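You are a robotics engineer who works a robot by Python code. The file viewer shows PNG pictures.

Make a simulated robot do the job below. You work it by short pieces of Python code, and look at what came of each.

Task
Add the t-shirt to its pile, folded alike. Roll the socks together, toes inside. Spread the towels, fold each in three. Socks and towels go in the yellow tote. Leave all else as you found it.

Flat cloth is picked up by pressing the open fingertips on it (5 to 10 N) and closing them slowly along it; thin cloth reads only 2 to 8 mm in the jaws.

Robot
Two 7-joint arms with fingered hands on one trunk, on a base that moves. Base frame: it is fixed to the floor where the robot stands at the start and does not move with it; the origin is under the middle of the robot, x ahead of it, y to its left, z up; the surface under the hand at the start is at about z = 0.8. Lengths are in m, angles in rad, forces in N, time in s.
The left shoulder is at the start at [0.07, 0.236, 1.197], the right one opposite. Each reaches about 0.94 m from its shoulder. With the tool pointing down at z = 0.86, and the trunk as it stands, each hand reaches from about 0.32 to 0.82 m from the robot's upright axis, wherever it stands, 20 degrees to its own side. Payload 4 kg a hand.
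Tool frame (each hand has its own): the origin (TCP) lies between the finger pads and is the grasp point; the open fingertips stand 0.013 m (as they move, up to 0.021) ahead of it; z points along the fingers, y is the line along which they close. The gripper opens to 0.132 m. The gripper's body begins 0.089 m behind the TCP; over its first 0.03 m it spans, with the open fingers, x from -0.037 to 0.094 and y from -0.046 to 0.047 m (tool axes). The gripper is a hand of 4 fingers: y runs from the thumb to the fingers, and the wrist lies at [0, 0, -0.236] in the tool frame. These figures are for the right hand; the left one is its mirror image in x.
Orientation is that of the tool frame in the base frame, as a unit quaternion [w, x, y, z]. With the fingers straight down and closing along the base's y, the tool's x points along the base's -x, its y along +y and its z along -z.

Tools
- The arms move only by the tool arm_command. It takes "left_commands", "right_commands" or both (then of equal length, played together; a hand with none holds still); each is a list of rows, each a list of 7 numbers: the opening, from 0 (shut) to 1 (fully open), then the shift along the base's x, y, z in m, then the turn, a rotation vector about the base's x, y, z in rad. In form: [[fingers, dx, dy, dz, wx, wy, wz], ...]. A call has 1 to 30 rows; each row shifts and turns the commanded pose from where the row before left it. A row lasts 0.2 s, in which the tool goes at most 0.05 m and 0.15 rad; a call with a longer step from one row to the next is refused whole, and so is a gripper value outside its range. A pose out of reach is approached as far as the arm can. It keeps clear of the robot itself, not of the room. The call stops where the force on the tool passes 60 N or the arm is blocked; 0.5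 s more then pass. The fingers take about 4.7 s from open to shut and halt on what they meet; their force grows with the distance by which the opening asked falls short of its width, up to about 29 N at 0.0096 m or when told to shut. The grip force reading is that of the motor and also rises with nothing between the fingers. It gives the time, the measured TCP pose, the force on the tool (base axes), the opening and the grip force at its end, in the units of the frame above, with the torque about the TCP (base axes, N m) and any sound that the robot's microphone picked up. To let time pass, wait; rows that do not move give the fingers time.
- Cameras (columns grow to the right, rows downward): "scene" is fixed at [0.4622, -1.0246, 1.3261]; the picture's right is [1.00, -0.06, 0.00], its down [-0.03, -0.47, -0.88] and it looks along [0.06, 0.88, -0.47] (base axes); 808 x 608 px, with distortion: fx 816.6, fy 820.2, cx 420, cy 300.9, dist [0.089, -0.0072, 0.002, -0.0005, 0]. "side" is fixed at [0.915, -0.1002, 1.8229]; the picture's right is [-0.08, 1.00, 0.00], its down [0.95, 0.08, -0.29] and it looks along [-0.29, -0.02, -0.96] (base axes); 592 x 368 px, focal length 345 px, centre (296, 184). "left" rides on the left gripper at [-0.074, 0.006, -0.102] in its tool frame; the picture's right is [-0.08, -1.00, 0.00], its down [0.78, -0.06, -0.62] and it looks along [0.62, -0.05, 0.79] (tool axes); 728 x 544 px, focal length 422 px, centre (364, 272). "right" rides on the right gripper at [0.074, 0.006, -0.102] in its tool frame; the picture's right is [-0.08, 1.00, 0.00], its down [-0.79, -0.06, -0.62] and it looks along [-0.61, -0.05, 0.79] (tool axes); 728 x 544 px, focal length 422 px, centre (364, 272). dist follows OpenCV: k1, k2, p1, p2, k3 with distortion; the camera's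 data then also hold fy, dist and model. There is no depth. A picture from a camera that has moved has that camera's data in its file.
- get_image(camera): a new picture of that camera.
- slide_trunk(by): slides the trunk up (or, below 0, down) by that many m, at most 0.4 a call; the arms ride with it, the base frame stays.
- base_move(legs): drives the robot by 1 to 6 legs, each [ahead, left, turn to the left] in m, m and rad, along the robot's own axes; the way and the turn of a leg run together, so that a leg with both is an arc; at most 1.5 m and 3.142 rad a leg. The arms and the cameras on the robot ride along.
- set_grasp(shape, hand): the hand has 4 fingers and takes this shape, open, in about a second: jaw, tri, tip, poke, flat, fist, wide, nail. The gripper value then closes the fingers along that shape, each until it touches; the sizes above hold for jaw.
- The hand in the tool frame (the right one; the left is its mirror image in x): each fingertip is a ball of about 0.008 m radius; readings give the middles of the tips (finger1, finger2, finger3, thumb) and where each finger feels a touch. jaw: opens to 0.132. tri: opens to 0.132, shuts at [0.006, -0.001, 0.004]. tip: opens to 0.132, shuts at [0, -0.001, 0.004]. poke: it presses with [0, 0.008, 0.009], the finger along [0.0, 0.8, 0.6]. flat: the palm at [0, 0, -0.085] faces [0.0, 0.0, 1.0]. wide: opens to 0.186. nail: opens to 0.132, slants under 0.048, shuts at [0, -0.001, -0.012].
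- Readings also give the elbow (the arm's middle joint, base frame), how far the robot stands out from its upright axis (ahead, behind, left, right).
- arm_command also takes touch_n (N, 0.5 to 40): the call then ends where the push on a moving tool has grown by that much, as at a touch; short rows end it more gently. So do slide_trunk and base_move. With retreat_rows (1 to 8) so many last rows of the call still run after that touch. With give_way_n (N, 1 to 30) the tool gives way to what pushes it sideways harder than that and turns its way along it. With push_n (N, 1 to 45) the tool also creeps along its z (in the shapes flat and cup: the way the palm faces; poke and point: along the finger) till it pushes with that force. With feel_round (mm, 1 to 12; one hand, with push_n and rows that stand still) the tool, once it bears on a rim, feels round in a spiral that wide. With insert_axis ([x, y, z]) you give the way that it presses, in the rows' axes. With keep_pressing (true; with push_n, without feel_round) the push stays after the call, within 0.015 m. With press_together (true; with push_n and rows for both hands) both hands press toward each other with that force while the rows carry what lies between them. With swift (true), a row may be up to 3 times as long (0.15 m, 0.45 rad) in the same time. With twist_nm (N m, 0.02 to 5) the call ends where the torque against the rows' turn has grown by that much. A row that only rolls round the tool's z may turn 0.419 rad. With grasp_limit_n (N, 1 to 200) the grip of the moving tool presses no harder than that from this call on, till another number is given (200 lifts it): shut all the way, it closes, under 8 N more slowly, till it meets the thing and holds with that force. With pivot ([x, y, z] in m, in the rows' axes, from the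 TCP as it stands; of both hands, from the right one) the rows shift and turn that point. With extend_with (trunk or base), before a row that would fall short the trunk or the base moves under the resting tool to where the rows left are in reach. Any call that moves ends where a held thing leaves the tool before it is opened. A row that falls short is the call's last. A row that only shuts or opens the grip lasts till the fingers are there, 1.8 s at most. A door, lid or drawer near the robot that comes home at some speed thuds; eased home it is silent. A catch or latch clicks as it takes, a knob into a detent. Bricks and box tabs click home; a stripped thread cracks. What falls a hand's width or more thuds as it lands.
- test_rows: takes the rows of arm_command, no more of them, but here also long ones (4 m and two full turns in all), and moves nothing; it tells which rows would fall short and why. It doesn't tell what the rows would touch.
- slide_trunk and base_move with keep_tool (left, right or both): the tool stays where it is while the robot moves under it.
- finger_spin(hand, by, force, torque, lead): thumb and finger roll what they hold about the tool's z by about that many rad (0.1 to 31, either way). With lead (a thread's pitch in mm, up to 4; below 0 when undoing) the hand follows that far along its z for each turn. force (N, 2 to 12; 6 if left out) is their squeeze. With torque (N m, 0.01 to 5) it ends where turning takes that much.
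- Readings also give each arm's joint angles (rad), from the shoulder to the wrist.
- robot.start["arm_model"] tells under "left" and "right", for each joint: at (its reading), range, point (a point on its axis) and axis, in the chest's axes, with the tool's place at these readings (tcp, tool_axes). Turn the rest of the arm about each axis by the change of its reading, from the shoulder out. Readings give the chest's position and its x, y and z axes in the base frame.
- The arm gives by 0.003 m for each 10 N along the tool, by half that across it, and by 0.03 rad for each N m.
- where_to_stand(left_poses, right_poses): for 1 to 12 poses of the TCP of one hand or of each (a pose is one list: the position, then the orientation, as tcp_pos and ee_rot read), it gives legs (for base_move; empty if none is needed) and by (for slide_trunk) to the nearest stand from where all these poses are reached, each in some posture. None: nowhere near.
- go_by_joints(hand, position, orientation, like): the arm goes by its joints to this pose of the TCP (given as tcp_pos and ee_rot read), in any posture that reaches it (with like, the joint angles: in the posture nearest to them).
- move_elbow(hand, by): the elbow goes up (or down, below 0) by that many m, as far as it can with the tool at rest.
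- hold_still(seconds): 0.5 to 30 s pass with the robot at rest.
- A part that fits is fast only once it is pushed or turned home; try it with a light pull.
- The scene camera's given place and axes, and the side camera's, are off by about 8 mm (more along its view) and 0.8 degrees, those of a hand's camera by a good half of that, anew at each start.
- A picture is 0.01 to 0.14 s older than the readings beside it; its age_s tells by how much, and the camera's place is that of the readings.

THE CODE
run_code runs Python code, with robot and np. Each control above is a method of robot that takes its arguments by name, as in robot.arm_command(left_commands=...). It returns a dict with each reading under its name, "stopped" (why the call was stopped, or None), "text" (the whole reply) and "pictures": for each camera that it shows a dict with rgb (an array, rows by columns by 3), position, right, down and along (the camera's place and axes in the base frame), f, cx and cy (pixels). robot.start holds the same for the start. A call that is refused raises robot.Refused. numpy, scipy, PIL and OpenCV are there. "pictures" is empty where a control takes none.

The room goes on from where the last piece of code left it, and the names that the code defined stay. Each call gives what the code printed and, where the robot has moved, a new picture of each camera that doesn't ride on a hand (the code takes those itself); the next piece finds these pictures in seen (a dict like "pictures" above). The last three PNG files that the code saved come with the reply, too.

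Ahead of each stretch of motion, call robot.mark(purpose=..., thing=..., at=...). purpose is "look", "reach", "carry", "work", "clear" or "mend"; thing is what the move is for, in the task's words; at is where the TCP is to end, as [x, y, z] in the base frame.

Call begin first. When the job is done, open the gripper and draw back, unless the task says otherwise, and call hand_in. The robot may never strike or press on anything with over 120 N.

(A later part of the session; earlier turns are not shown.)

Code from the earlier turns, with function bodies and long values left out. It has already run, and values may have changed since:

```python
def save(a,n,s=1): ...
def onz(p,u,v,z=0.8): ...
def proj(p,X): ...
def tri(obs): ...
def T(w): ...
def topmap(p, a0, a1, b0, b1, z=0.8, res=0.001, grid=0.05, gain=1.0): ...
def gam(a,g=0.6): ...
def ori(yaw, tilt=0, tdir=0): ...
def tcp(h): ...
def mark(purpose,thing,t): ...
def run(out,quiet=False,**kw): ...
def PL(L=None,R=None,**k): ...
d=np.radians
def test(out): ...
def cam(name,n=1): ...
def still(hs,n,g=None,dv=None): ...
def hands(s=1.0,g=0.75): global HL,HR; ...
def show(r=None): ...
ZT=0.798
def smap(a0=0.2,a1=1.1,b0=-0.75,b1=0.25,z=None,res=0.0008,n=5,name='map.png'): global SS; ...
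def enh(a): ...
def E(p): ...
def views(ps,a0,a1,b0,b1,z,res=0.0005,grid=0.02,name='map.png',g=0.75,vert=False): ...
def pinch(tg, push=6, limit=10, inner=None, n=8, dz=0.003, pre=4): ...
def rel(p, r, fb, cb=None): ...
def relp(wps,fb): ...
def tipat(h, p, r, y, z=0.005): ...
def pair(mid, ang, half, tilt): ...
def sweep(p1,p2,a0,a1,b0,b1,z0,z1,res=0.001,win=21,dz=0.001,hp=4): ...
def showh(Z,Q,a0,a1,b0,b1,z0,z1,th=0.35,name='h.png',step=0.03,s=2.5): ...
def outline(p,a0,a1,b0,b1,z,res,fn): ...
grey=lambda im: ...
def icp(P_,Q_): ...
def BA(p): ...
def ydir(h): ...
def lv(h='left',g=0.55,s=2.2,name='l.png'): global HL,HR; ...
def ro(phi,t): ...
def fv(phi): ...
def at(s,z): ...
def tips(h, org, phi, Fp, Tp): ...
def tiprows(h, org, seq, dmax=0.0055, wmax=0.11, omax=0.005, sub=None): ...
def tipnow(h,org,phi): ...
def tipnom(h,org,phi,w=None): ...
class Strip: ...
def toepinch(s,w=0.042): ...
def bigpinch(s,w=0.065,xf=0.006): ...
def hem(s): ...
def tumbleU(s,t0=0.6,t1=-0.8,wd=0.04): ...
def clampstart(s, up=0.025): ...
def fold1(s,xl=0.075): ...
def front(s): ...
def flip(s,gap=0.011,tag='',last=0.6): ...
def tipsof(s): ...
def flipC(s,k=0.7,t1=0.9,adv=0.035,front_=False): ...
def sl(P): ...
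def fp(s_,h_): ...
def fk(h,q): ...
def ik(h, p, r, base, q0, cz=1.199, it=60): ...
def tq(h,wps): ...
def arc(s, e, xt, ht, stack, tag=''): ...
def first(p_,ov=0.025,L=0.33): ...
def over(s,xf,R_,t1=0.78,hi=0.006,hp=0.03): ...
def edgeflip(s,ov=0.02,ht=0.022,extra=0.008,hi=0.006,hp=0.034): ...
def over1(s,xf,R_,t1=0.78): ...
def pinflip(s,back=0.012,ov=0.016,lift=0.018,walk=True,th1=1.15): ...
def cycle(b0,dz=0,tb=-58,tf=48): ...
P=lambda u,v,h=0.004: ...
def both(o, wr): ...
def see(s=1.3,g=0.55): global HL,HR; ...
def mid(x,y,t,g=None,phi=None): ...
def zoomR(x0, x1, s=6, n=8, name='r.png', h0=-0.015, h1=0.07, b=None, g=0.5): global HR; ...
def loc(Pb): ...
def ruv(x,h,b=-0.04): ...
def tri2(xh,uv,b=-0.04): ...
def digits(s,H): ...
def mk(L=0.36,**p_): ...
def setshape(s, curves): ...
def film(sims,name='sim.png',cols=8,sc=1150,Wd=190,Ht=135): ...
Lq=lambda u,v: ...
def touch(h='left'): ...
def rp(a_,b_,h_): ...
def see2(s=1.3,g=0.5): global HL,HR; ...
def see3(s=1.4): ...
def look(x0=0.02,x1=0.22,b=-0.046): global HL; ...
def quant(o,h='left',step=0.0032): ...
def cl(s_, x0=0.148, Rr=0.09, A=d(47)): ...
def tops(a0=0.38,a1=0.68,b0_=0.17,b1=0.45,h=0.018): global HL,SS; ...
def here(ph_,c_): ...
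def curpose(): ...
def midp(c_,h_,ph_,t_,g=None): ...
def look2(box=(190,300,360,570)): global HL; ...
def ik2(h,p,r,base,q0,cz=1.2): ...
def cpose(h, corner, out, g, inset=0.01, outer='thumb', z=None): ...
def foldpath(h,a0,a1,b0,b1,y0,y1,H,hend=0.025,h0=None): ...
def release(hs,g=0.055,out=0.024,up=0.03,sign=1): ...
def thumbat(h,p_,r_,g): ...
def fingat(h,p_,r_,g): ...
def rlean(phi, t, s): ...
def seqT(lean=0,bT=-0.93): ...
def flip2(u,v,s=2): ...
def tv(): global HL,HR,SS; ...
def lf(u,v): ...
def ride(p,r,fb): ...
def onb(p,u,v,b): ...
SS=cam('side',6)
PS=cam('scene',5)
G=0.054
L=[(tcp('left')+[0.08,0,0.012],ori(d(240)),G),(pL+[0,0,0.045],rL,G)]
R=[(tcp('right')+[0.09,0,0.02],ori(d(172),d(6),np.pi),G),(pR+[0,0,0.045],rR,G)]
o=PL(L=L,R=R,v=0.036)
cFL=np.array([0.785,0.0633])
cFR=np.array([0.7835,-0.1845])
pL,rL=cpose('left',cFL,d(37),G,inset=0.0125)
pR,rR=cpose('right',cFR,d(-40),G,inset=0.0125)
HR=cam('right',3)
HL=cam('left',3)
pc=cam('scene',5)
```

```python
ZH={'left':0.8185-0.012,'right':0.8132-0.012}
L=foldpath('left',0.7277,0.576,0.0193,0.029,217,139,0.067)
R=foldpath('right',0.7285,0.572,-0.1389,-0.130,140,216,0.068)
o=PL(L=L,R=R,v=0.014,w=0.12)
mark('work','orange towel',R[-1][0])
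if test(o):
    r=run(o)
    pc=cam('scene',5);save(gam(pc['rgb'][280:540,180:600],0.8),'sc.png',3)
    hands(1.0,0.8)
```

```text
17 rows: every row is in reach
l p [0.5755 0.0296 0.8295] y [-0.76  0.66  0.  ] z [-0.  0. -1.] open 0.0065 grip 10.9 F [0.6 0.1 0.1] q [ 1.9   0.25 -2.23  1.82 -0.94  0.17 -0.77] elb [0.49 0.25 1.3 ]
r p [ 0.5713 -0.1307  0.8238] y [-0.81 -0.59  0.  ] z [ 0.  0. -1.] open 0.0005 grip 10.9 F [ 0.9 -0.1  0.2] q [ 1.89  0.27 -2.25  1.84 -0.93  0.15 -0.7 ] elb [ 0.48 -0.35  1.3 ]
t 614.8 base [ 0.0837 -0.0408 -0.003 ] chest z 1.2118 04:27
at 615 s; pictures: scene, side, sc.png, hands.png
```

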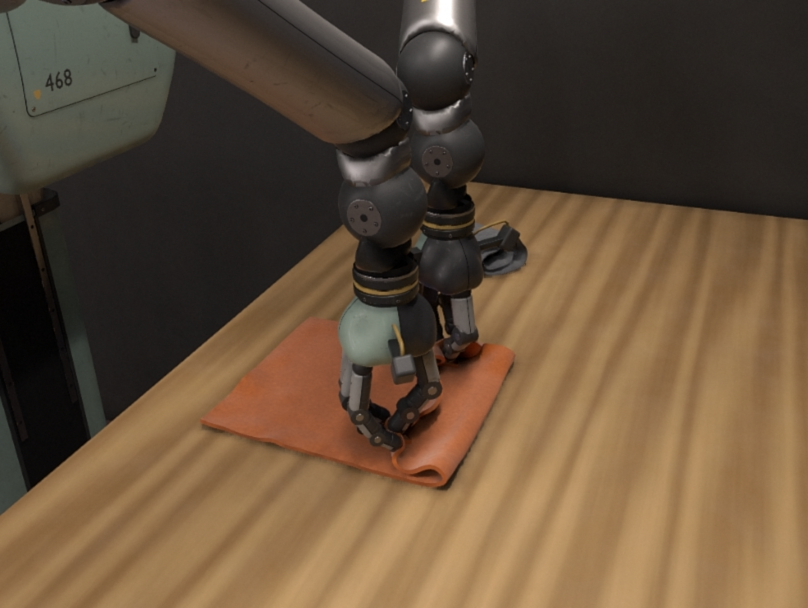

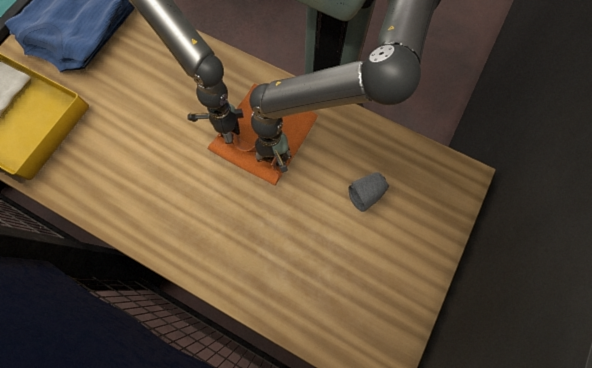

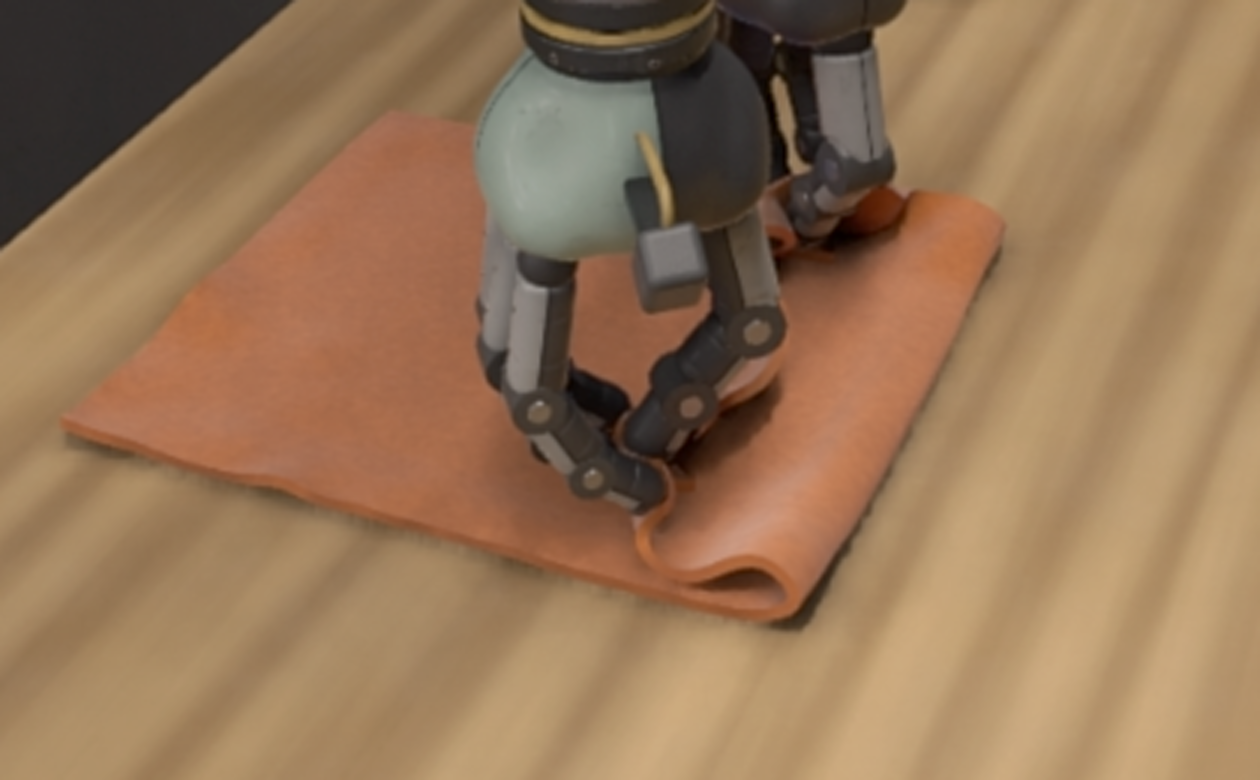

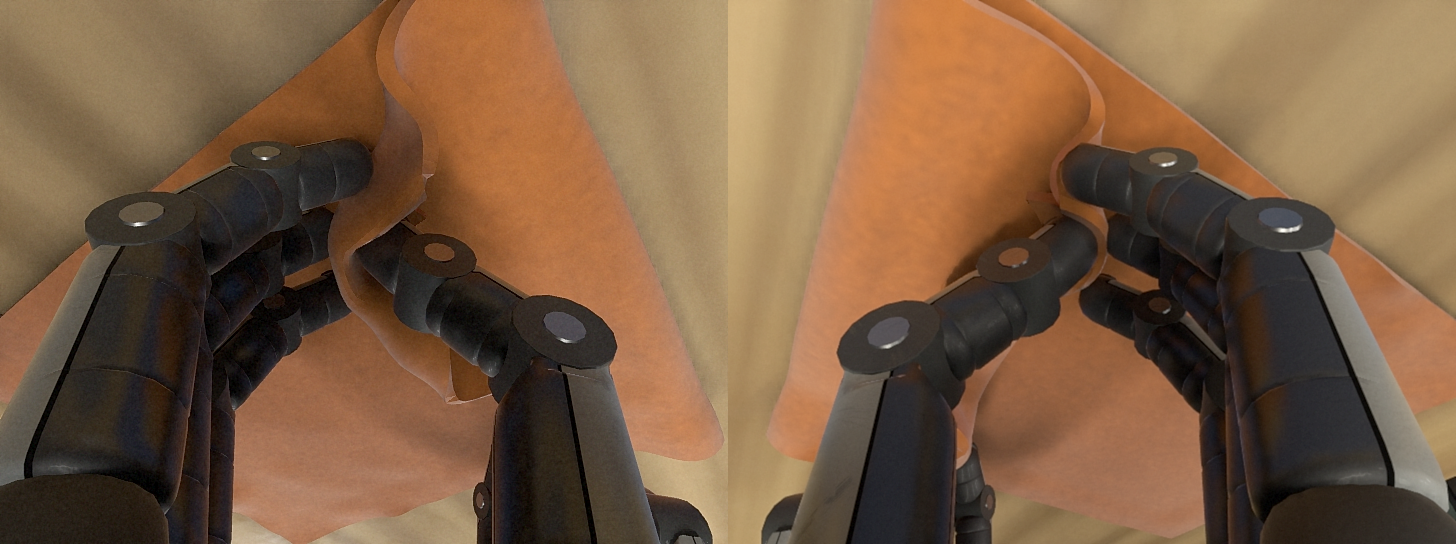

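```python
print(T(onz(pc,449,478,0.806)),T(onz(pc,514.5,355,0.806)))
o=release(['left','right'],g=0.055,out=0.024,up=0.037)
mark('clear','orange towel',tcp('right')+[-0.02,-0.014,0.037])
run(o)
pc=cam('scene',5);save(gam(pc['rgb'][280:540,180:600],0.8),'sc.png',3)
hands(1.0,0.8)
```

```text
[ 0.6449 -0.1629  0.806 ] [0.6479 0.0719 0.806 ]
l p [0.5573 0.0451 0.8669] y [-0.76  0.66  0.  ] z [ 0.  0. -1.] open 0.0515 grip 0.0 F [ 0.2 -0.1 -0.4] q [ 1.99  0.32 -2.22  1.94 -0.97  0.19 -0.73] elb [0.47 0.27 1.33]
r p [ 0.5517 -0.1447  0.8613] y [-0.81 -0.59  0.  ] z [-0.  0. -1.] open 0.0476 grip 0.0 F [ 0.8  0.2 -0.4] q [ 1.98  0.34 -2.22  1.96 -0.97  0.17 -0.66] elb [ 0.47 -0.37  1.33]
t 616.8 base [ 0.0837 -0.0408 -0.003 ] chest z 1.2127 04:27
at 617 s; pictures: scene, side, sc.png, hands.png
```

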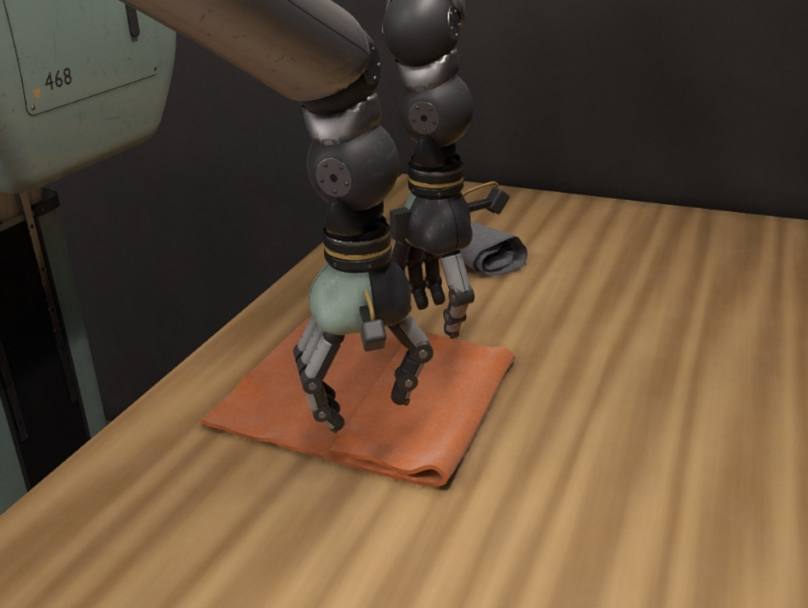

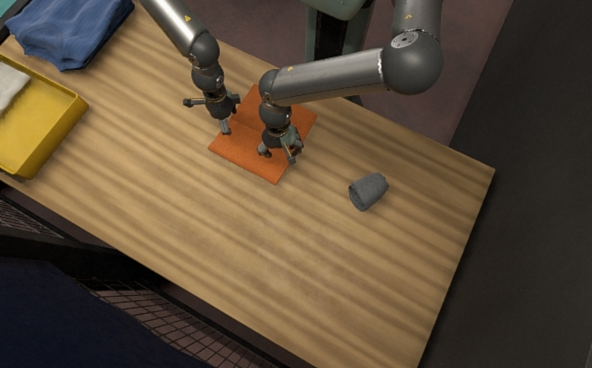

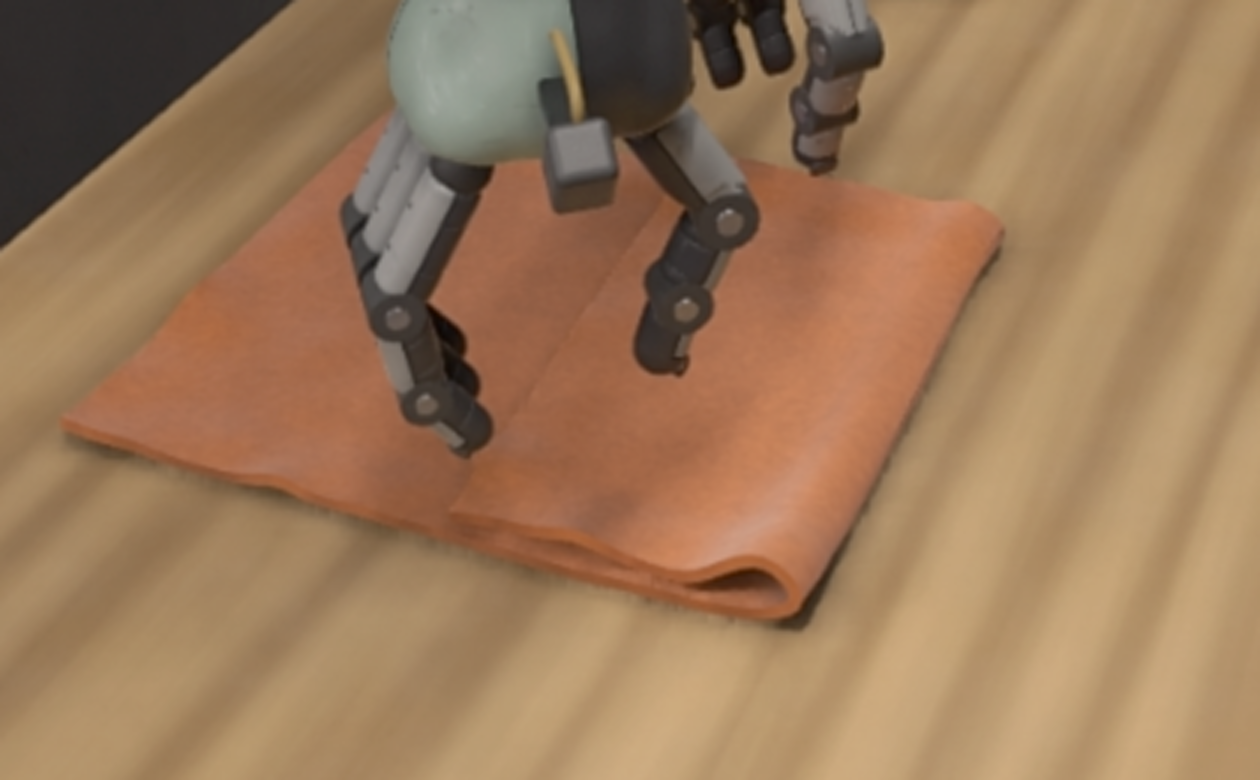

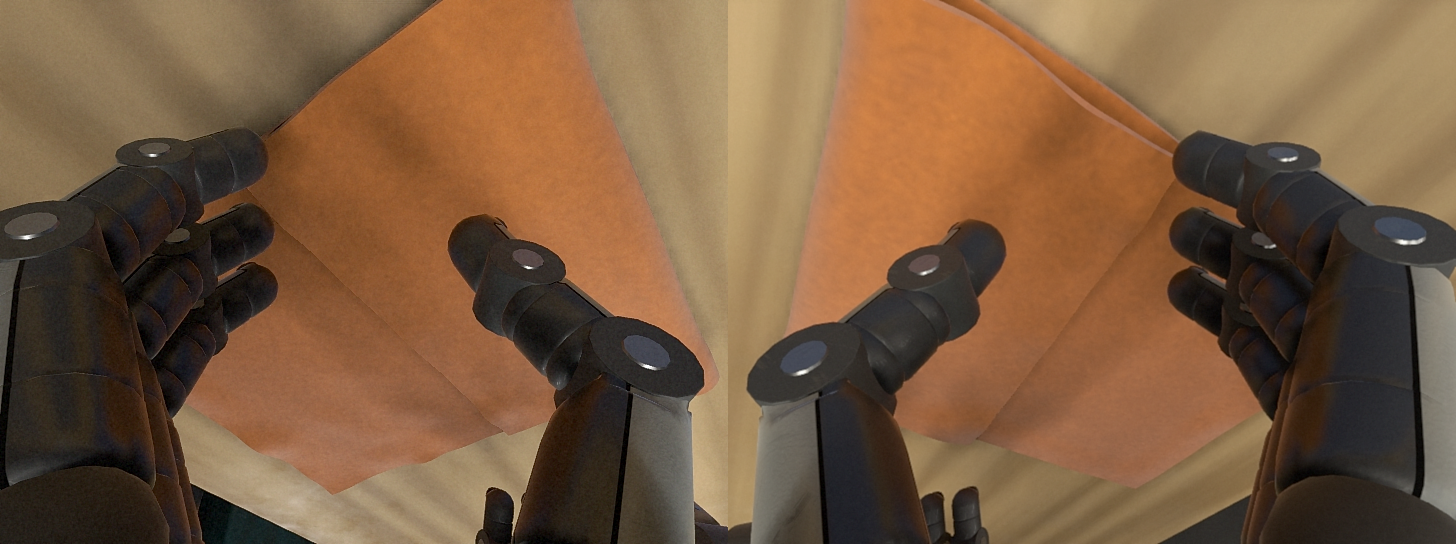

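```python
print('flap corners',T(onz(pc,330.7,450.3,0.807)),T(onz(pc,180+662/3,280+196/3,0.807)))
cNL=np.array([0.372,0.078]);cNR=np.array([0.370,-0.163])
pL,rL=cpose('left',cNL,d(139),G,inset=0.0125,outer='fingers');pR,rR=cpose('right',cNR,d(219),G,inset=0.0125,outer='fingers')
o=PL(L=[(pL+[0,0,0.045],rL,G)],R=[(pR+[0,0,0.045],rR,G)],v=0.03)
mark('reach','orange towel',pR+[0,0,0.045])
if test(o): run(o)
HR=cam('right',4);HL=cam('left',4);pc=cam('scene',5);SS=cam('side',5)
views([pc,SS],0.34,0.70,-0.22,0.12,ZT+0.008,res=0.0006,grid=0.02,g=0.9,name='m2.png')
save(np.hstack([gam(topmap(HL,0.34,0.46,-0.01,0.11,z=ZT+0.004,res=0.0002,grid=0.01),0.8),gam(topmap(HR,0.34,0.46,-0.20,-0.08,z=ZT+0.004,res=0.0002,grid=0.01),0.8)]),'map.png')
```

```text
flap corners [ 0.5215 -0.1653  0.807 ] [0.5131 0.0443 0.807 ]
6 rows: every row is in reach
l p [0.4073 0.0466 0.8654] y [-0.76  0.66  0.  ] z [ 0.  0. -1.] open 0.0543 grip 0.1 F [ 0.2 -0.1  0. ] q [ 2.    0.31 -2.14  2.41 -0.99 -0.02 -0.31] elb [0.47 0.27 1.34]
r p [ 0.4077 -0.1333  0.8589] y [-0.77 -0.63 -0.  ] z [ 0. -0. -1.] open 0.0541 grip 0.0 F [ 0.6 -0.2 -0.2] q [ 1.98  0.3  -2.15  2.39 -0.98 -0.04 -0.29] elb [ 0.47 -0.36  1.33]
t 618.6 base [ 0.0837 -0.0408 -0.003 ] chest z 1.211 04:28
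at 619 s; pictures: scene, side, m2.png, map.png
```

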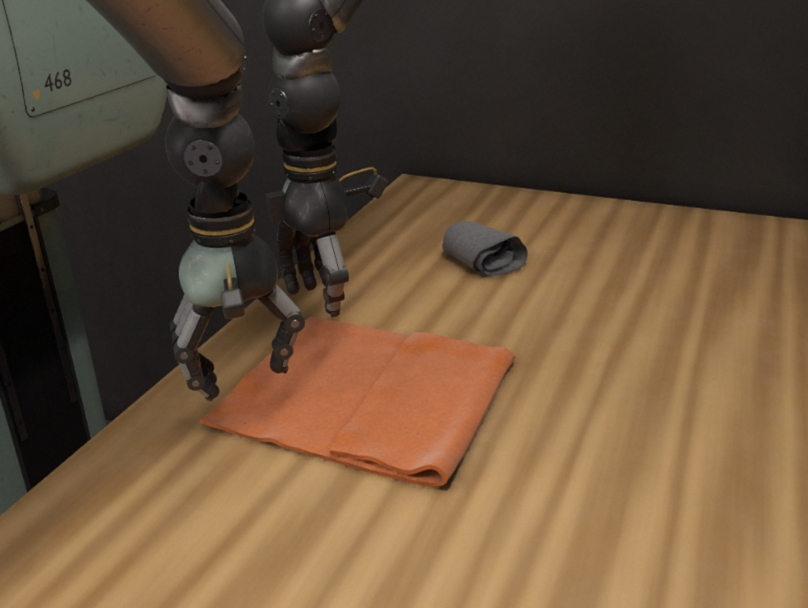

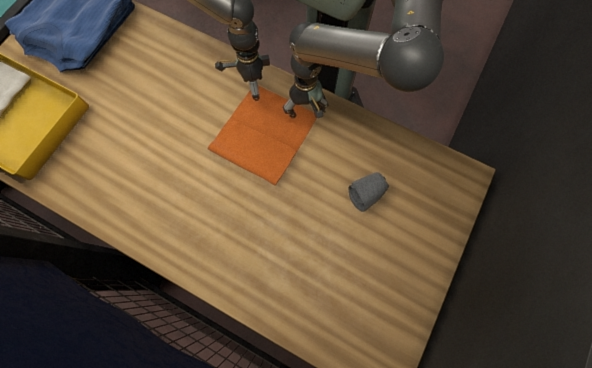

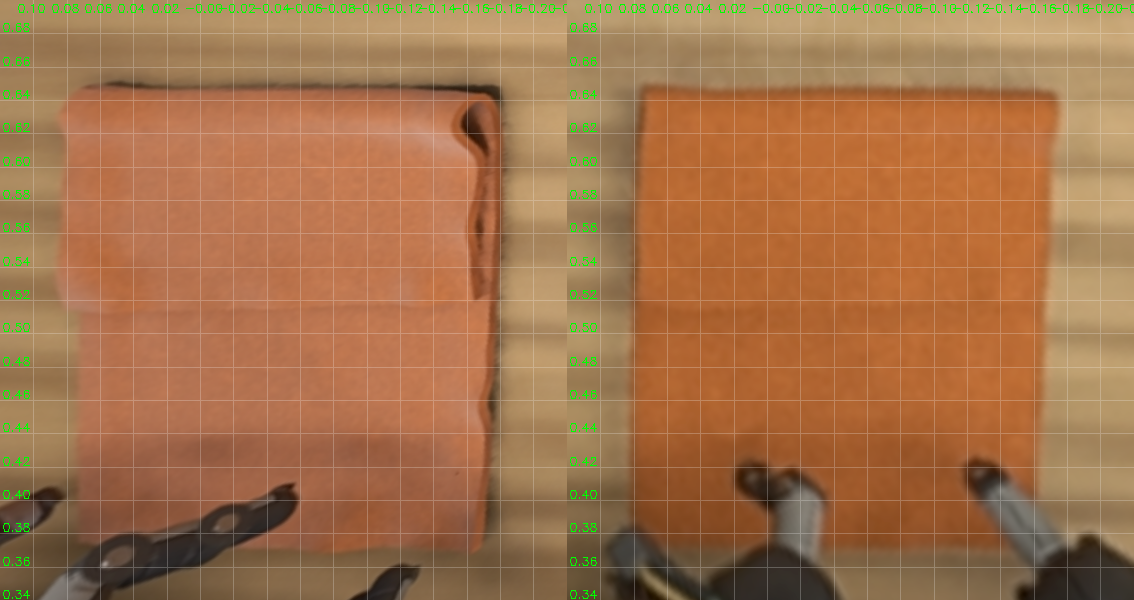

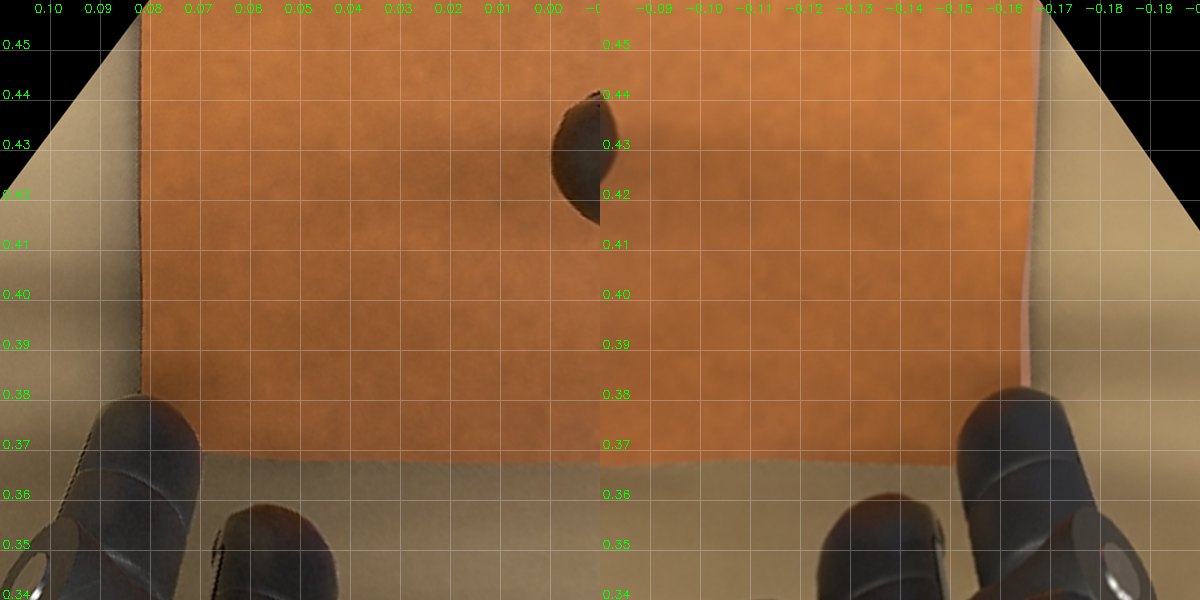

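```python
cNL=np.array([0.370,0.0810]);cNR=np.array([0.367,-0.164])
pL,rL=cpose('left',cNL,d(140),G,inset=0.0125,outer='fingers');pR,rR=cpose('right',cNR,d(219),G,inset=0.0125,outer='fingers')
mark('reach','orange towel',pR)
r=pinch({'left':(pL[0],pL[1],0.8195,rL),'right':(pR[0],pR[1],0.8135,rR)},push=5.5,limit=11,inner={'left':-1,'right':-1},n=9,pre=3)
HR=cam('right',3);HL=cam('left',3)
save(gam(np.hstack([HL['rgb'][40:460,180:560],HR['rgb'][40:460,180:560]]),0.7),'hands.png',1.8)
pc=cam('scene',5);save(gam(pc['rgb'][280:500,170:480],0.8),'sc.png',4)
```

```text
l p [0.4061 0.0506 0.8186] y [-0.76  0.65  0.  ] z [-0.01 -0.01 -1.  ] open 0.0543 grip 0.1 F [0.6 0.2 2. ] q [ 1.87  0.3  -2.22  2.35 -0.96 -0.15 -0.37] elb [0.48 0.27 1.3 ]
r p [ 0.4027 -0.1343  0.8128] y [-0.77 -0.63  0.  ] z [ 0. -0. -1.] open 0.0543 grip 0.2 F [-0.1  0.3  3.8] q [ 1.86  0.26 -2.22  2.34 -0.96 -0.17 -0.32] elb [ 0.49 -0.35  1.29]
t 621.0 base [ 0.0837 -0.0408 -0.003 ] chest z 1.2112 04:28
l p [0.4232 0.0362 0.816 ] y [-0.76  0.65  0.  ] z [-0.01 -0.01 -1.  ] open 0.0146 grip 11.0 F [-0.7  0.6  3.8] q [ 1.86  0.28 -2.2   2.27 -0.96 -0.11 -0.4 ] elb [0.49 0.26 1.29]
r p [ 0.4206 -0.1201  0.811 ] y [-0.78 -0.63  0.  ] z [-0.   -0.01 -1.  ] open 0.0138 grip 11.1 F [-0.8 -1.3  6. ] q [ 1.85  0.23 -2.2   2.26 -0.96 -0.12 -0.35] elb [ 0.49 -0.34  1.29]
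t 623.3 base [ 0.0837 -0.0408 -0.003 ] chest z 1.2114 04:28
[[-0.0225, 0.0112, 0.0023], [-0.0002, 0.0118, 0.0039], [0.0229, 0.0114, 0.0026], [-0.0008, -0.0079, 0.0001]]
[[0.0232, 0.011, 0.004], [0.0001, 0.0139, 0.0041], [-0.0229, 0.0112, 0.0038], [-0.0006, -0.0092, 0.0002]]
at 624 s; pictures: scene, side, hands.png, sc.png
```

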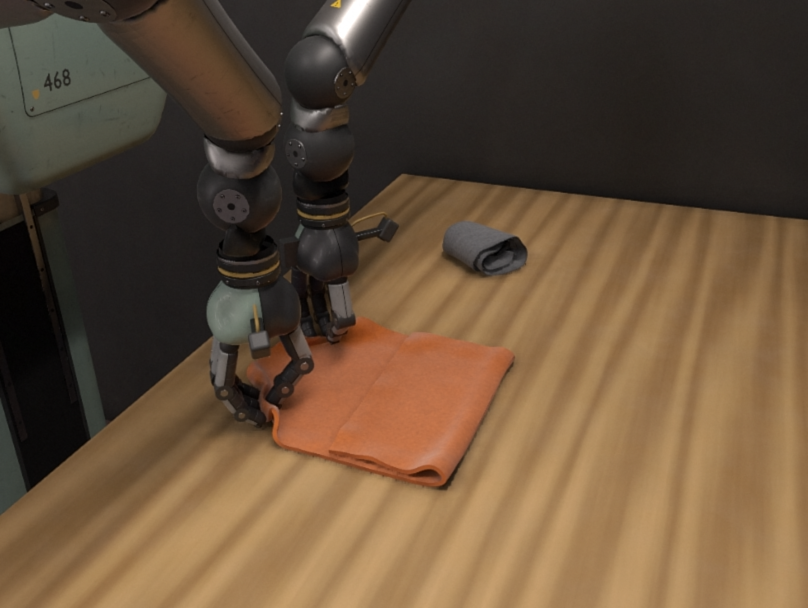

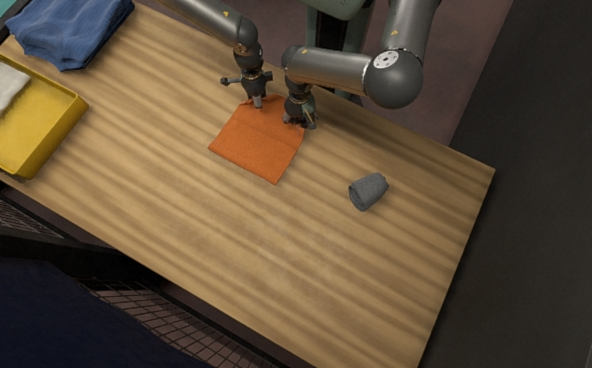

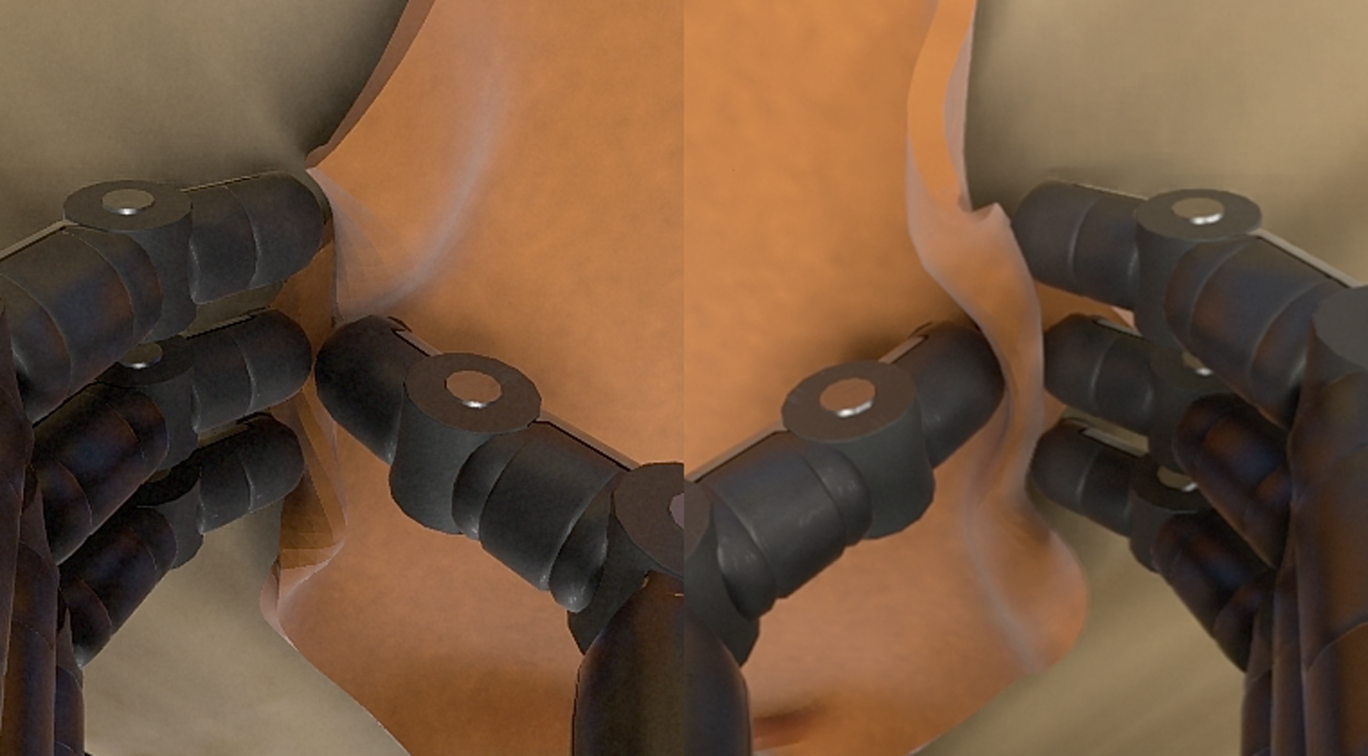

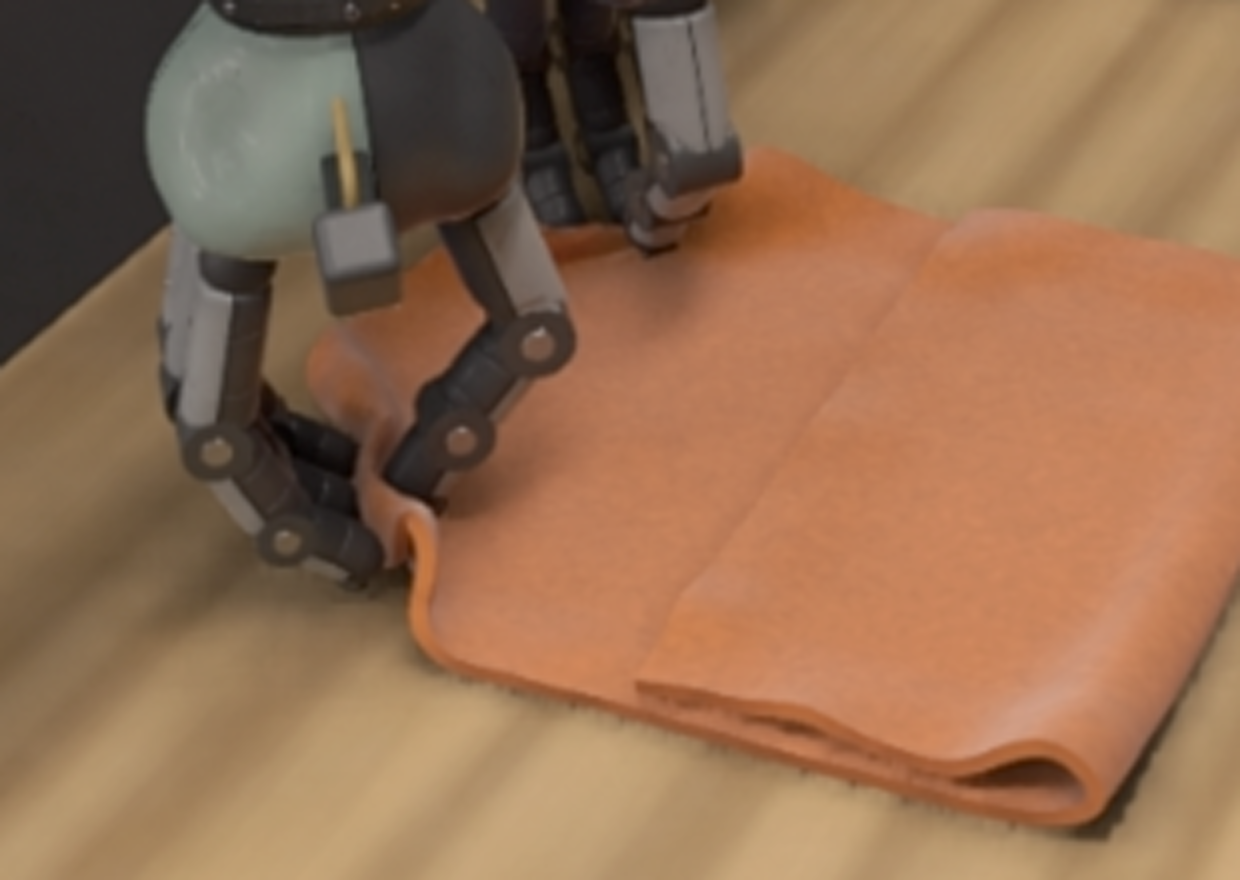

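```python
ZH={'left':0.819-0.012,'right':0.8132-0.012}
L=foldpath('left',0.4232,0.585,0.0362,0.029,140,216,0.072,hend=0.031)
R=foldpath('right',0.4206,0.584,-0.1201,-0.129,219,139,0.073,hend=0.031)
o=PL(L=L,R=R,v=0.014,w=0.12)
mark('work','orange towel',R[-1][0])
if test(o):
    r=run(o)
    pc=cam('scene',5);save(gam(pc['rgb'][280:540,230:600],0.8),'sc.png',3)
    hands(1.0,0.8)
```

```text
17 rows: every row is in reach
STOPPED: stopped in row 5 (left hand): the held thing left the tool; the commanded pose is now the measured one
  > stopped in row 5 (left hand): the held thing left the tool; the commanded pose is now the measured one
l p [0.4523 0.0342 0.8543] y [-0.84  0.54 -0.01] z [ 0.01 -0.   -1.  ] open 0.0023 grip 0.0 F [ 0.3 -0.3  0. ] q [ 1.94  0.32 -2.14  2.25 -1.01  0.01 -0.3 ] elb [0.48 0.27 1.32]
r p [ 0.4493 -0.1208  0.8482] y [-0.84 -0.53 -0.  ] z [-0.  0. -1.] open 0.0083 grip 11.3 F [ 0.4 -0.4 -0.5] q [ 1.93  0.3  -2.14  2.24 -1.    0.   -0.3 ] elb [ 0.48 -0.36  1.32]
t 624.7 base [ 0.0837 -0.0408 -0.003 ] chest z 1.2113 04:28
at 625 s; pictures: scene, side, sc.png, hands.png
```

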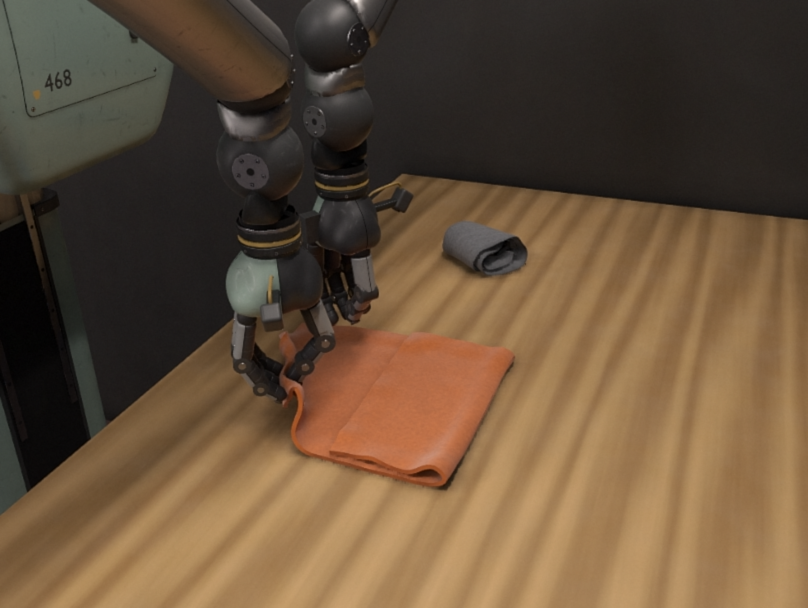

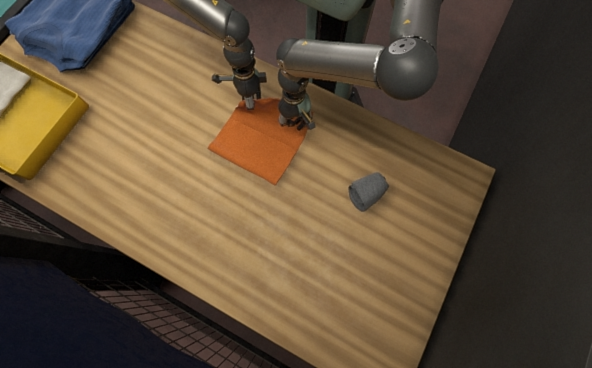

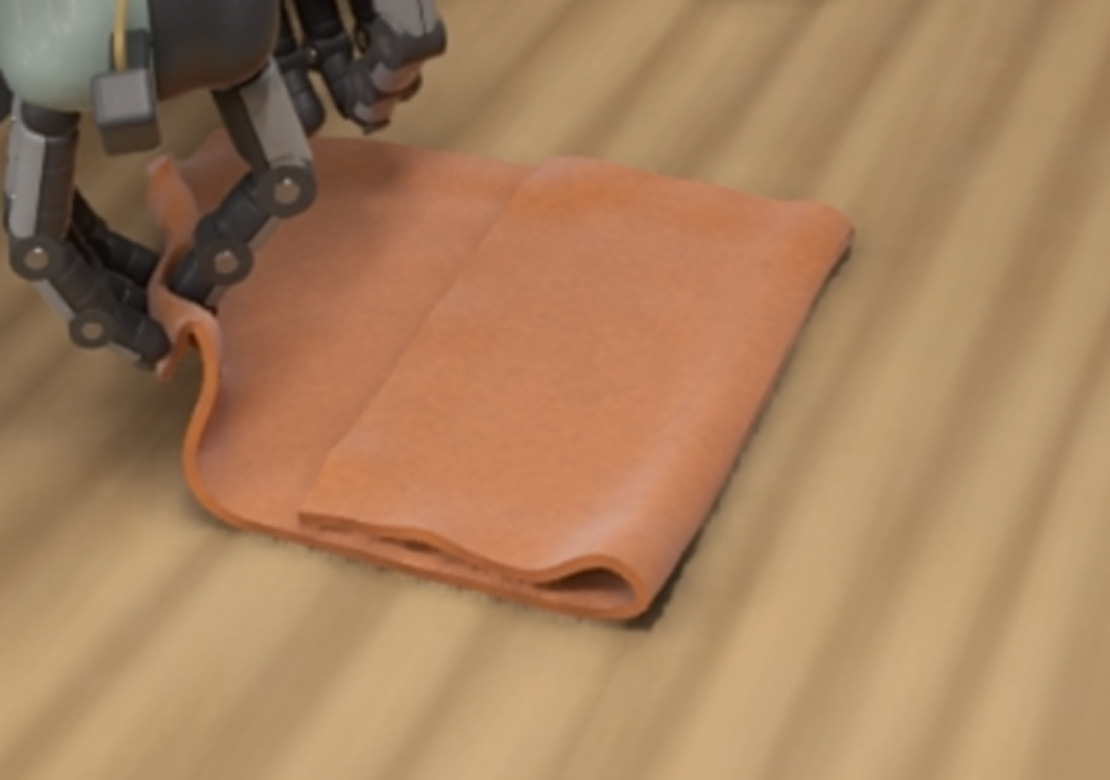

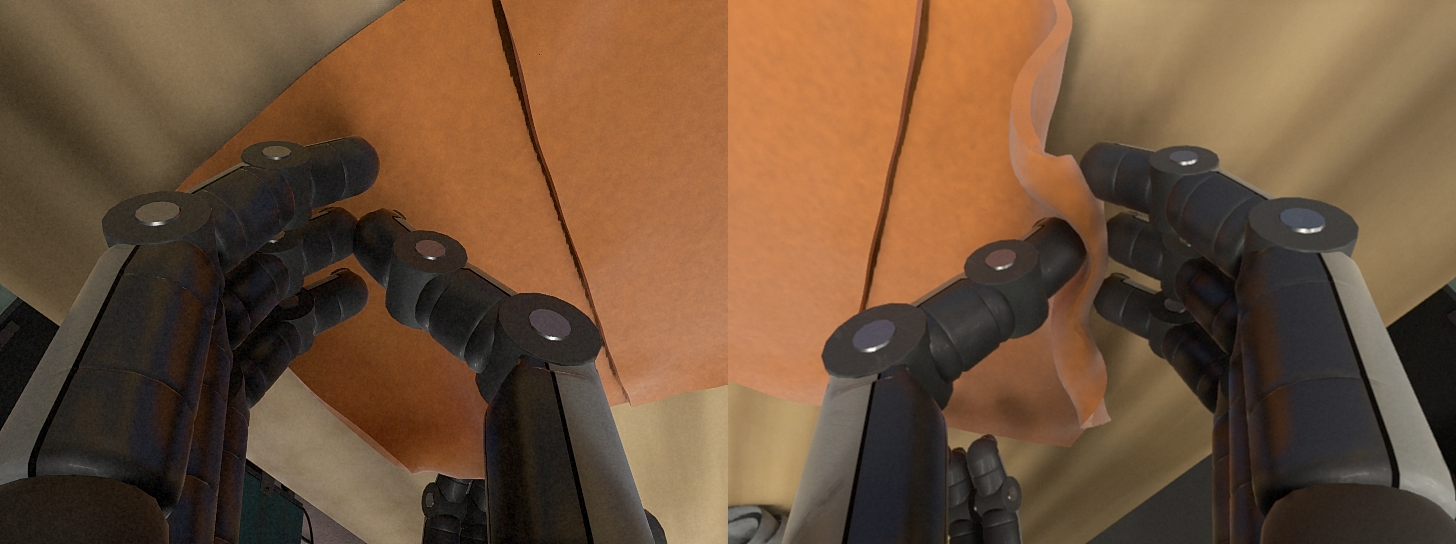

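```python
G2=0.058
pL,rL=cpose('left',cNL,d(140),G2,inset=0.0135,outer='fingers')
o=PL(L=[(pL+[0.004,0,0.035],rL,G2)],v=0.012,nmin=8)
mark('mend','orange towel',pL)
if test(o): run(o)
HL=cam('left',4);pc=cam('scene',5)
save(gam(topmap(HL,0.34,0.48,-0.04,0.11,z=ZT+0.004,res=0.0002,grid=0.01),0.8),'map.png');save(gam(HL['rgb'],0.7),'l.png',1.5);save(gam(pc['rgb'][280:500,200:480],0.8),'sc.png',4)
```

```text
8 rows: every row is in reach
l p [0.413  0.0493 0.8561] y [-0.77  0.64 -0.01] z [ 0. -0. -1.] open 0.0577 grip 0.0 F [ 0.3 -0.1  0. ] q [ 1.95  0.34 -2.14  2.39 -1.01 -0.05 -0.33] elb [0.47 0.28 1.32]
r p [ 0.4491 -0.1205  0.848 ] y [-0.84 -0.54 -0.  ] z [-0.  0. -1.] open 0.0083 grip 11.3 F [ 0.3 -0.3 -0.6] q [ 1.93  0.3  -2.15  2.24 -1.    0.   -0.3 ] elb [ 0.48 -0.36  1.32]
t 627.3 base [ 0.0837 -0.0408 -0.003 ] chest z 1.2113 04:29
at 627 s; pictures: scene, side, map.png, l.png, sc.png
```

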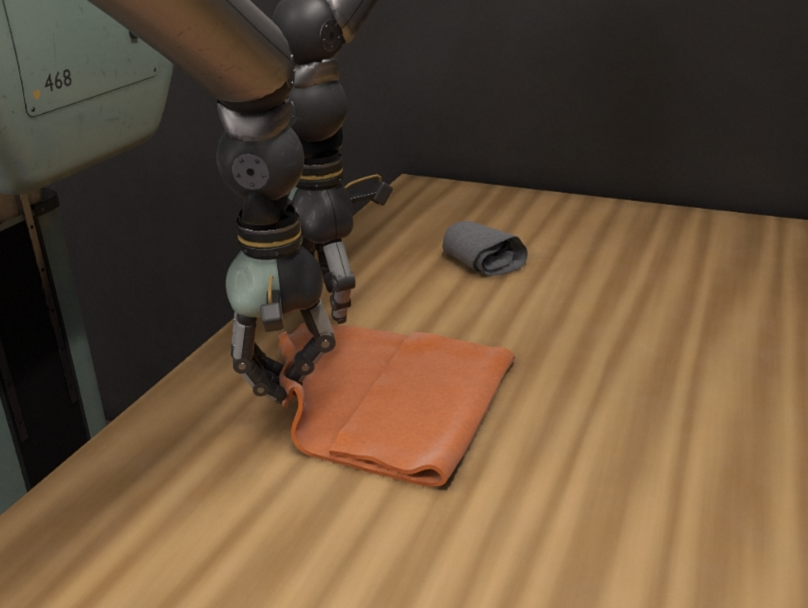

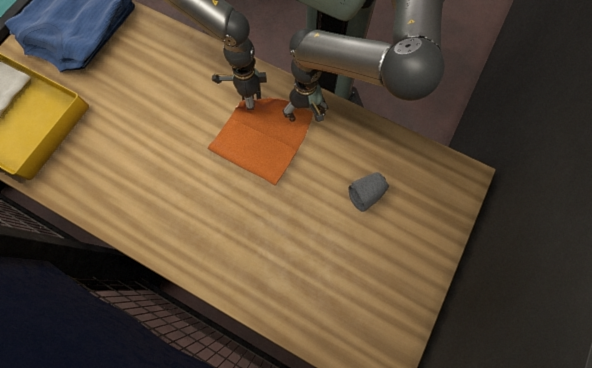

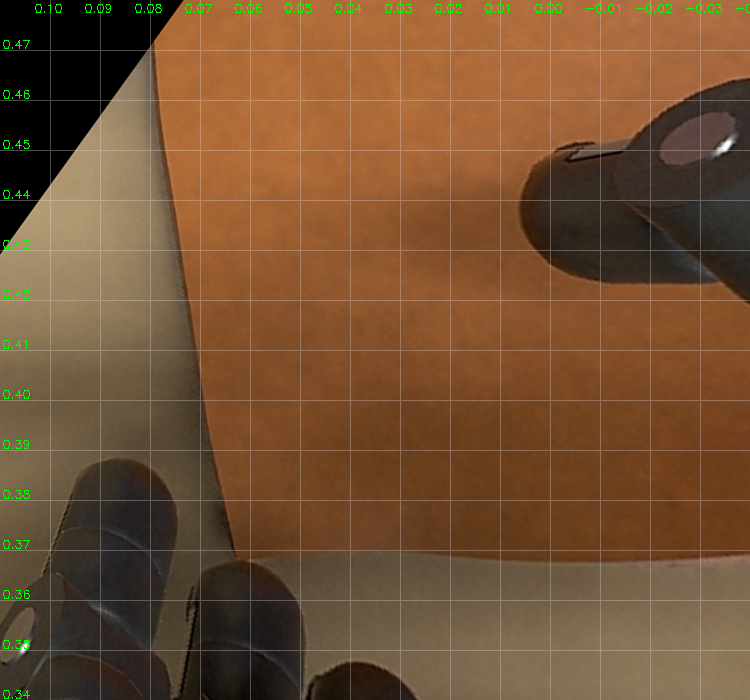

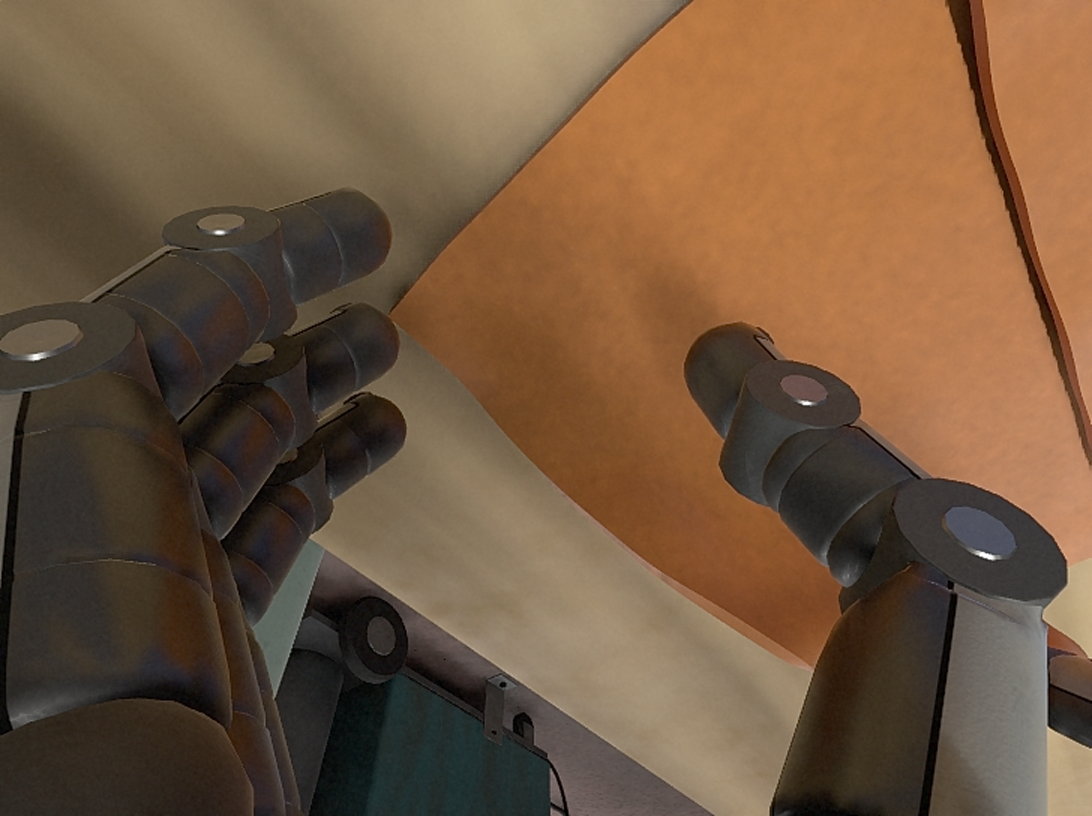

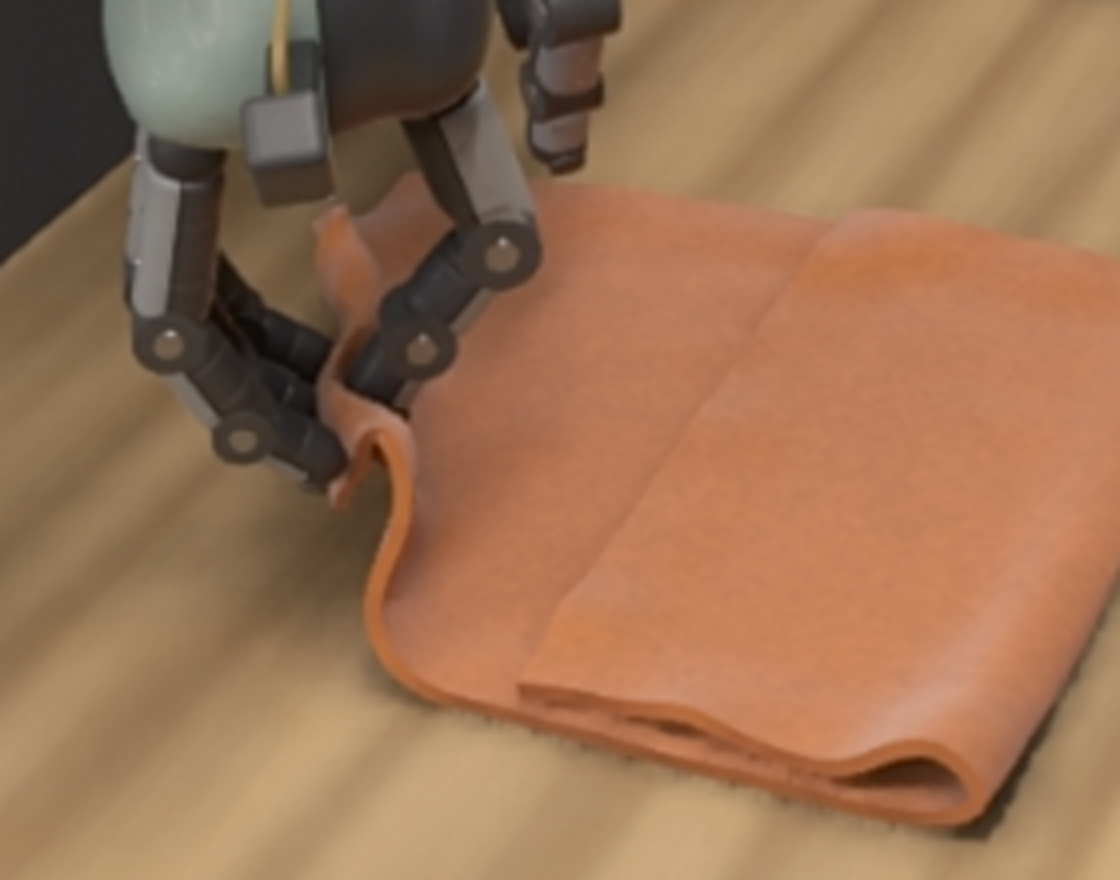

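```python
HR=cam('right',4)
save(gam(HR['rgb'][330:520,220:460],0.7),'r.png',5)
X,e=tri([(HL,389/1.5,314/1.5),(pc,301.3,323)]);print(T(X),e)
print(proj(HR,X))
```

```text
[0.368  0.0622 0.8004] [array([ 0.2, -0.2]), array([-0.1, -0.1])]
[341.5594 444.9676]
at 627 s; pictures: r.png
```

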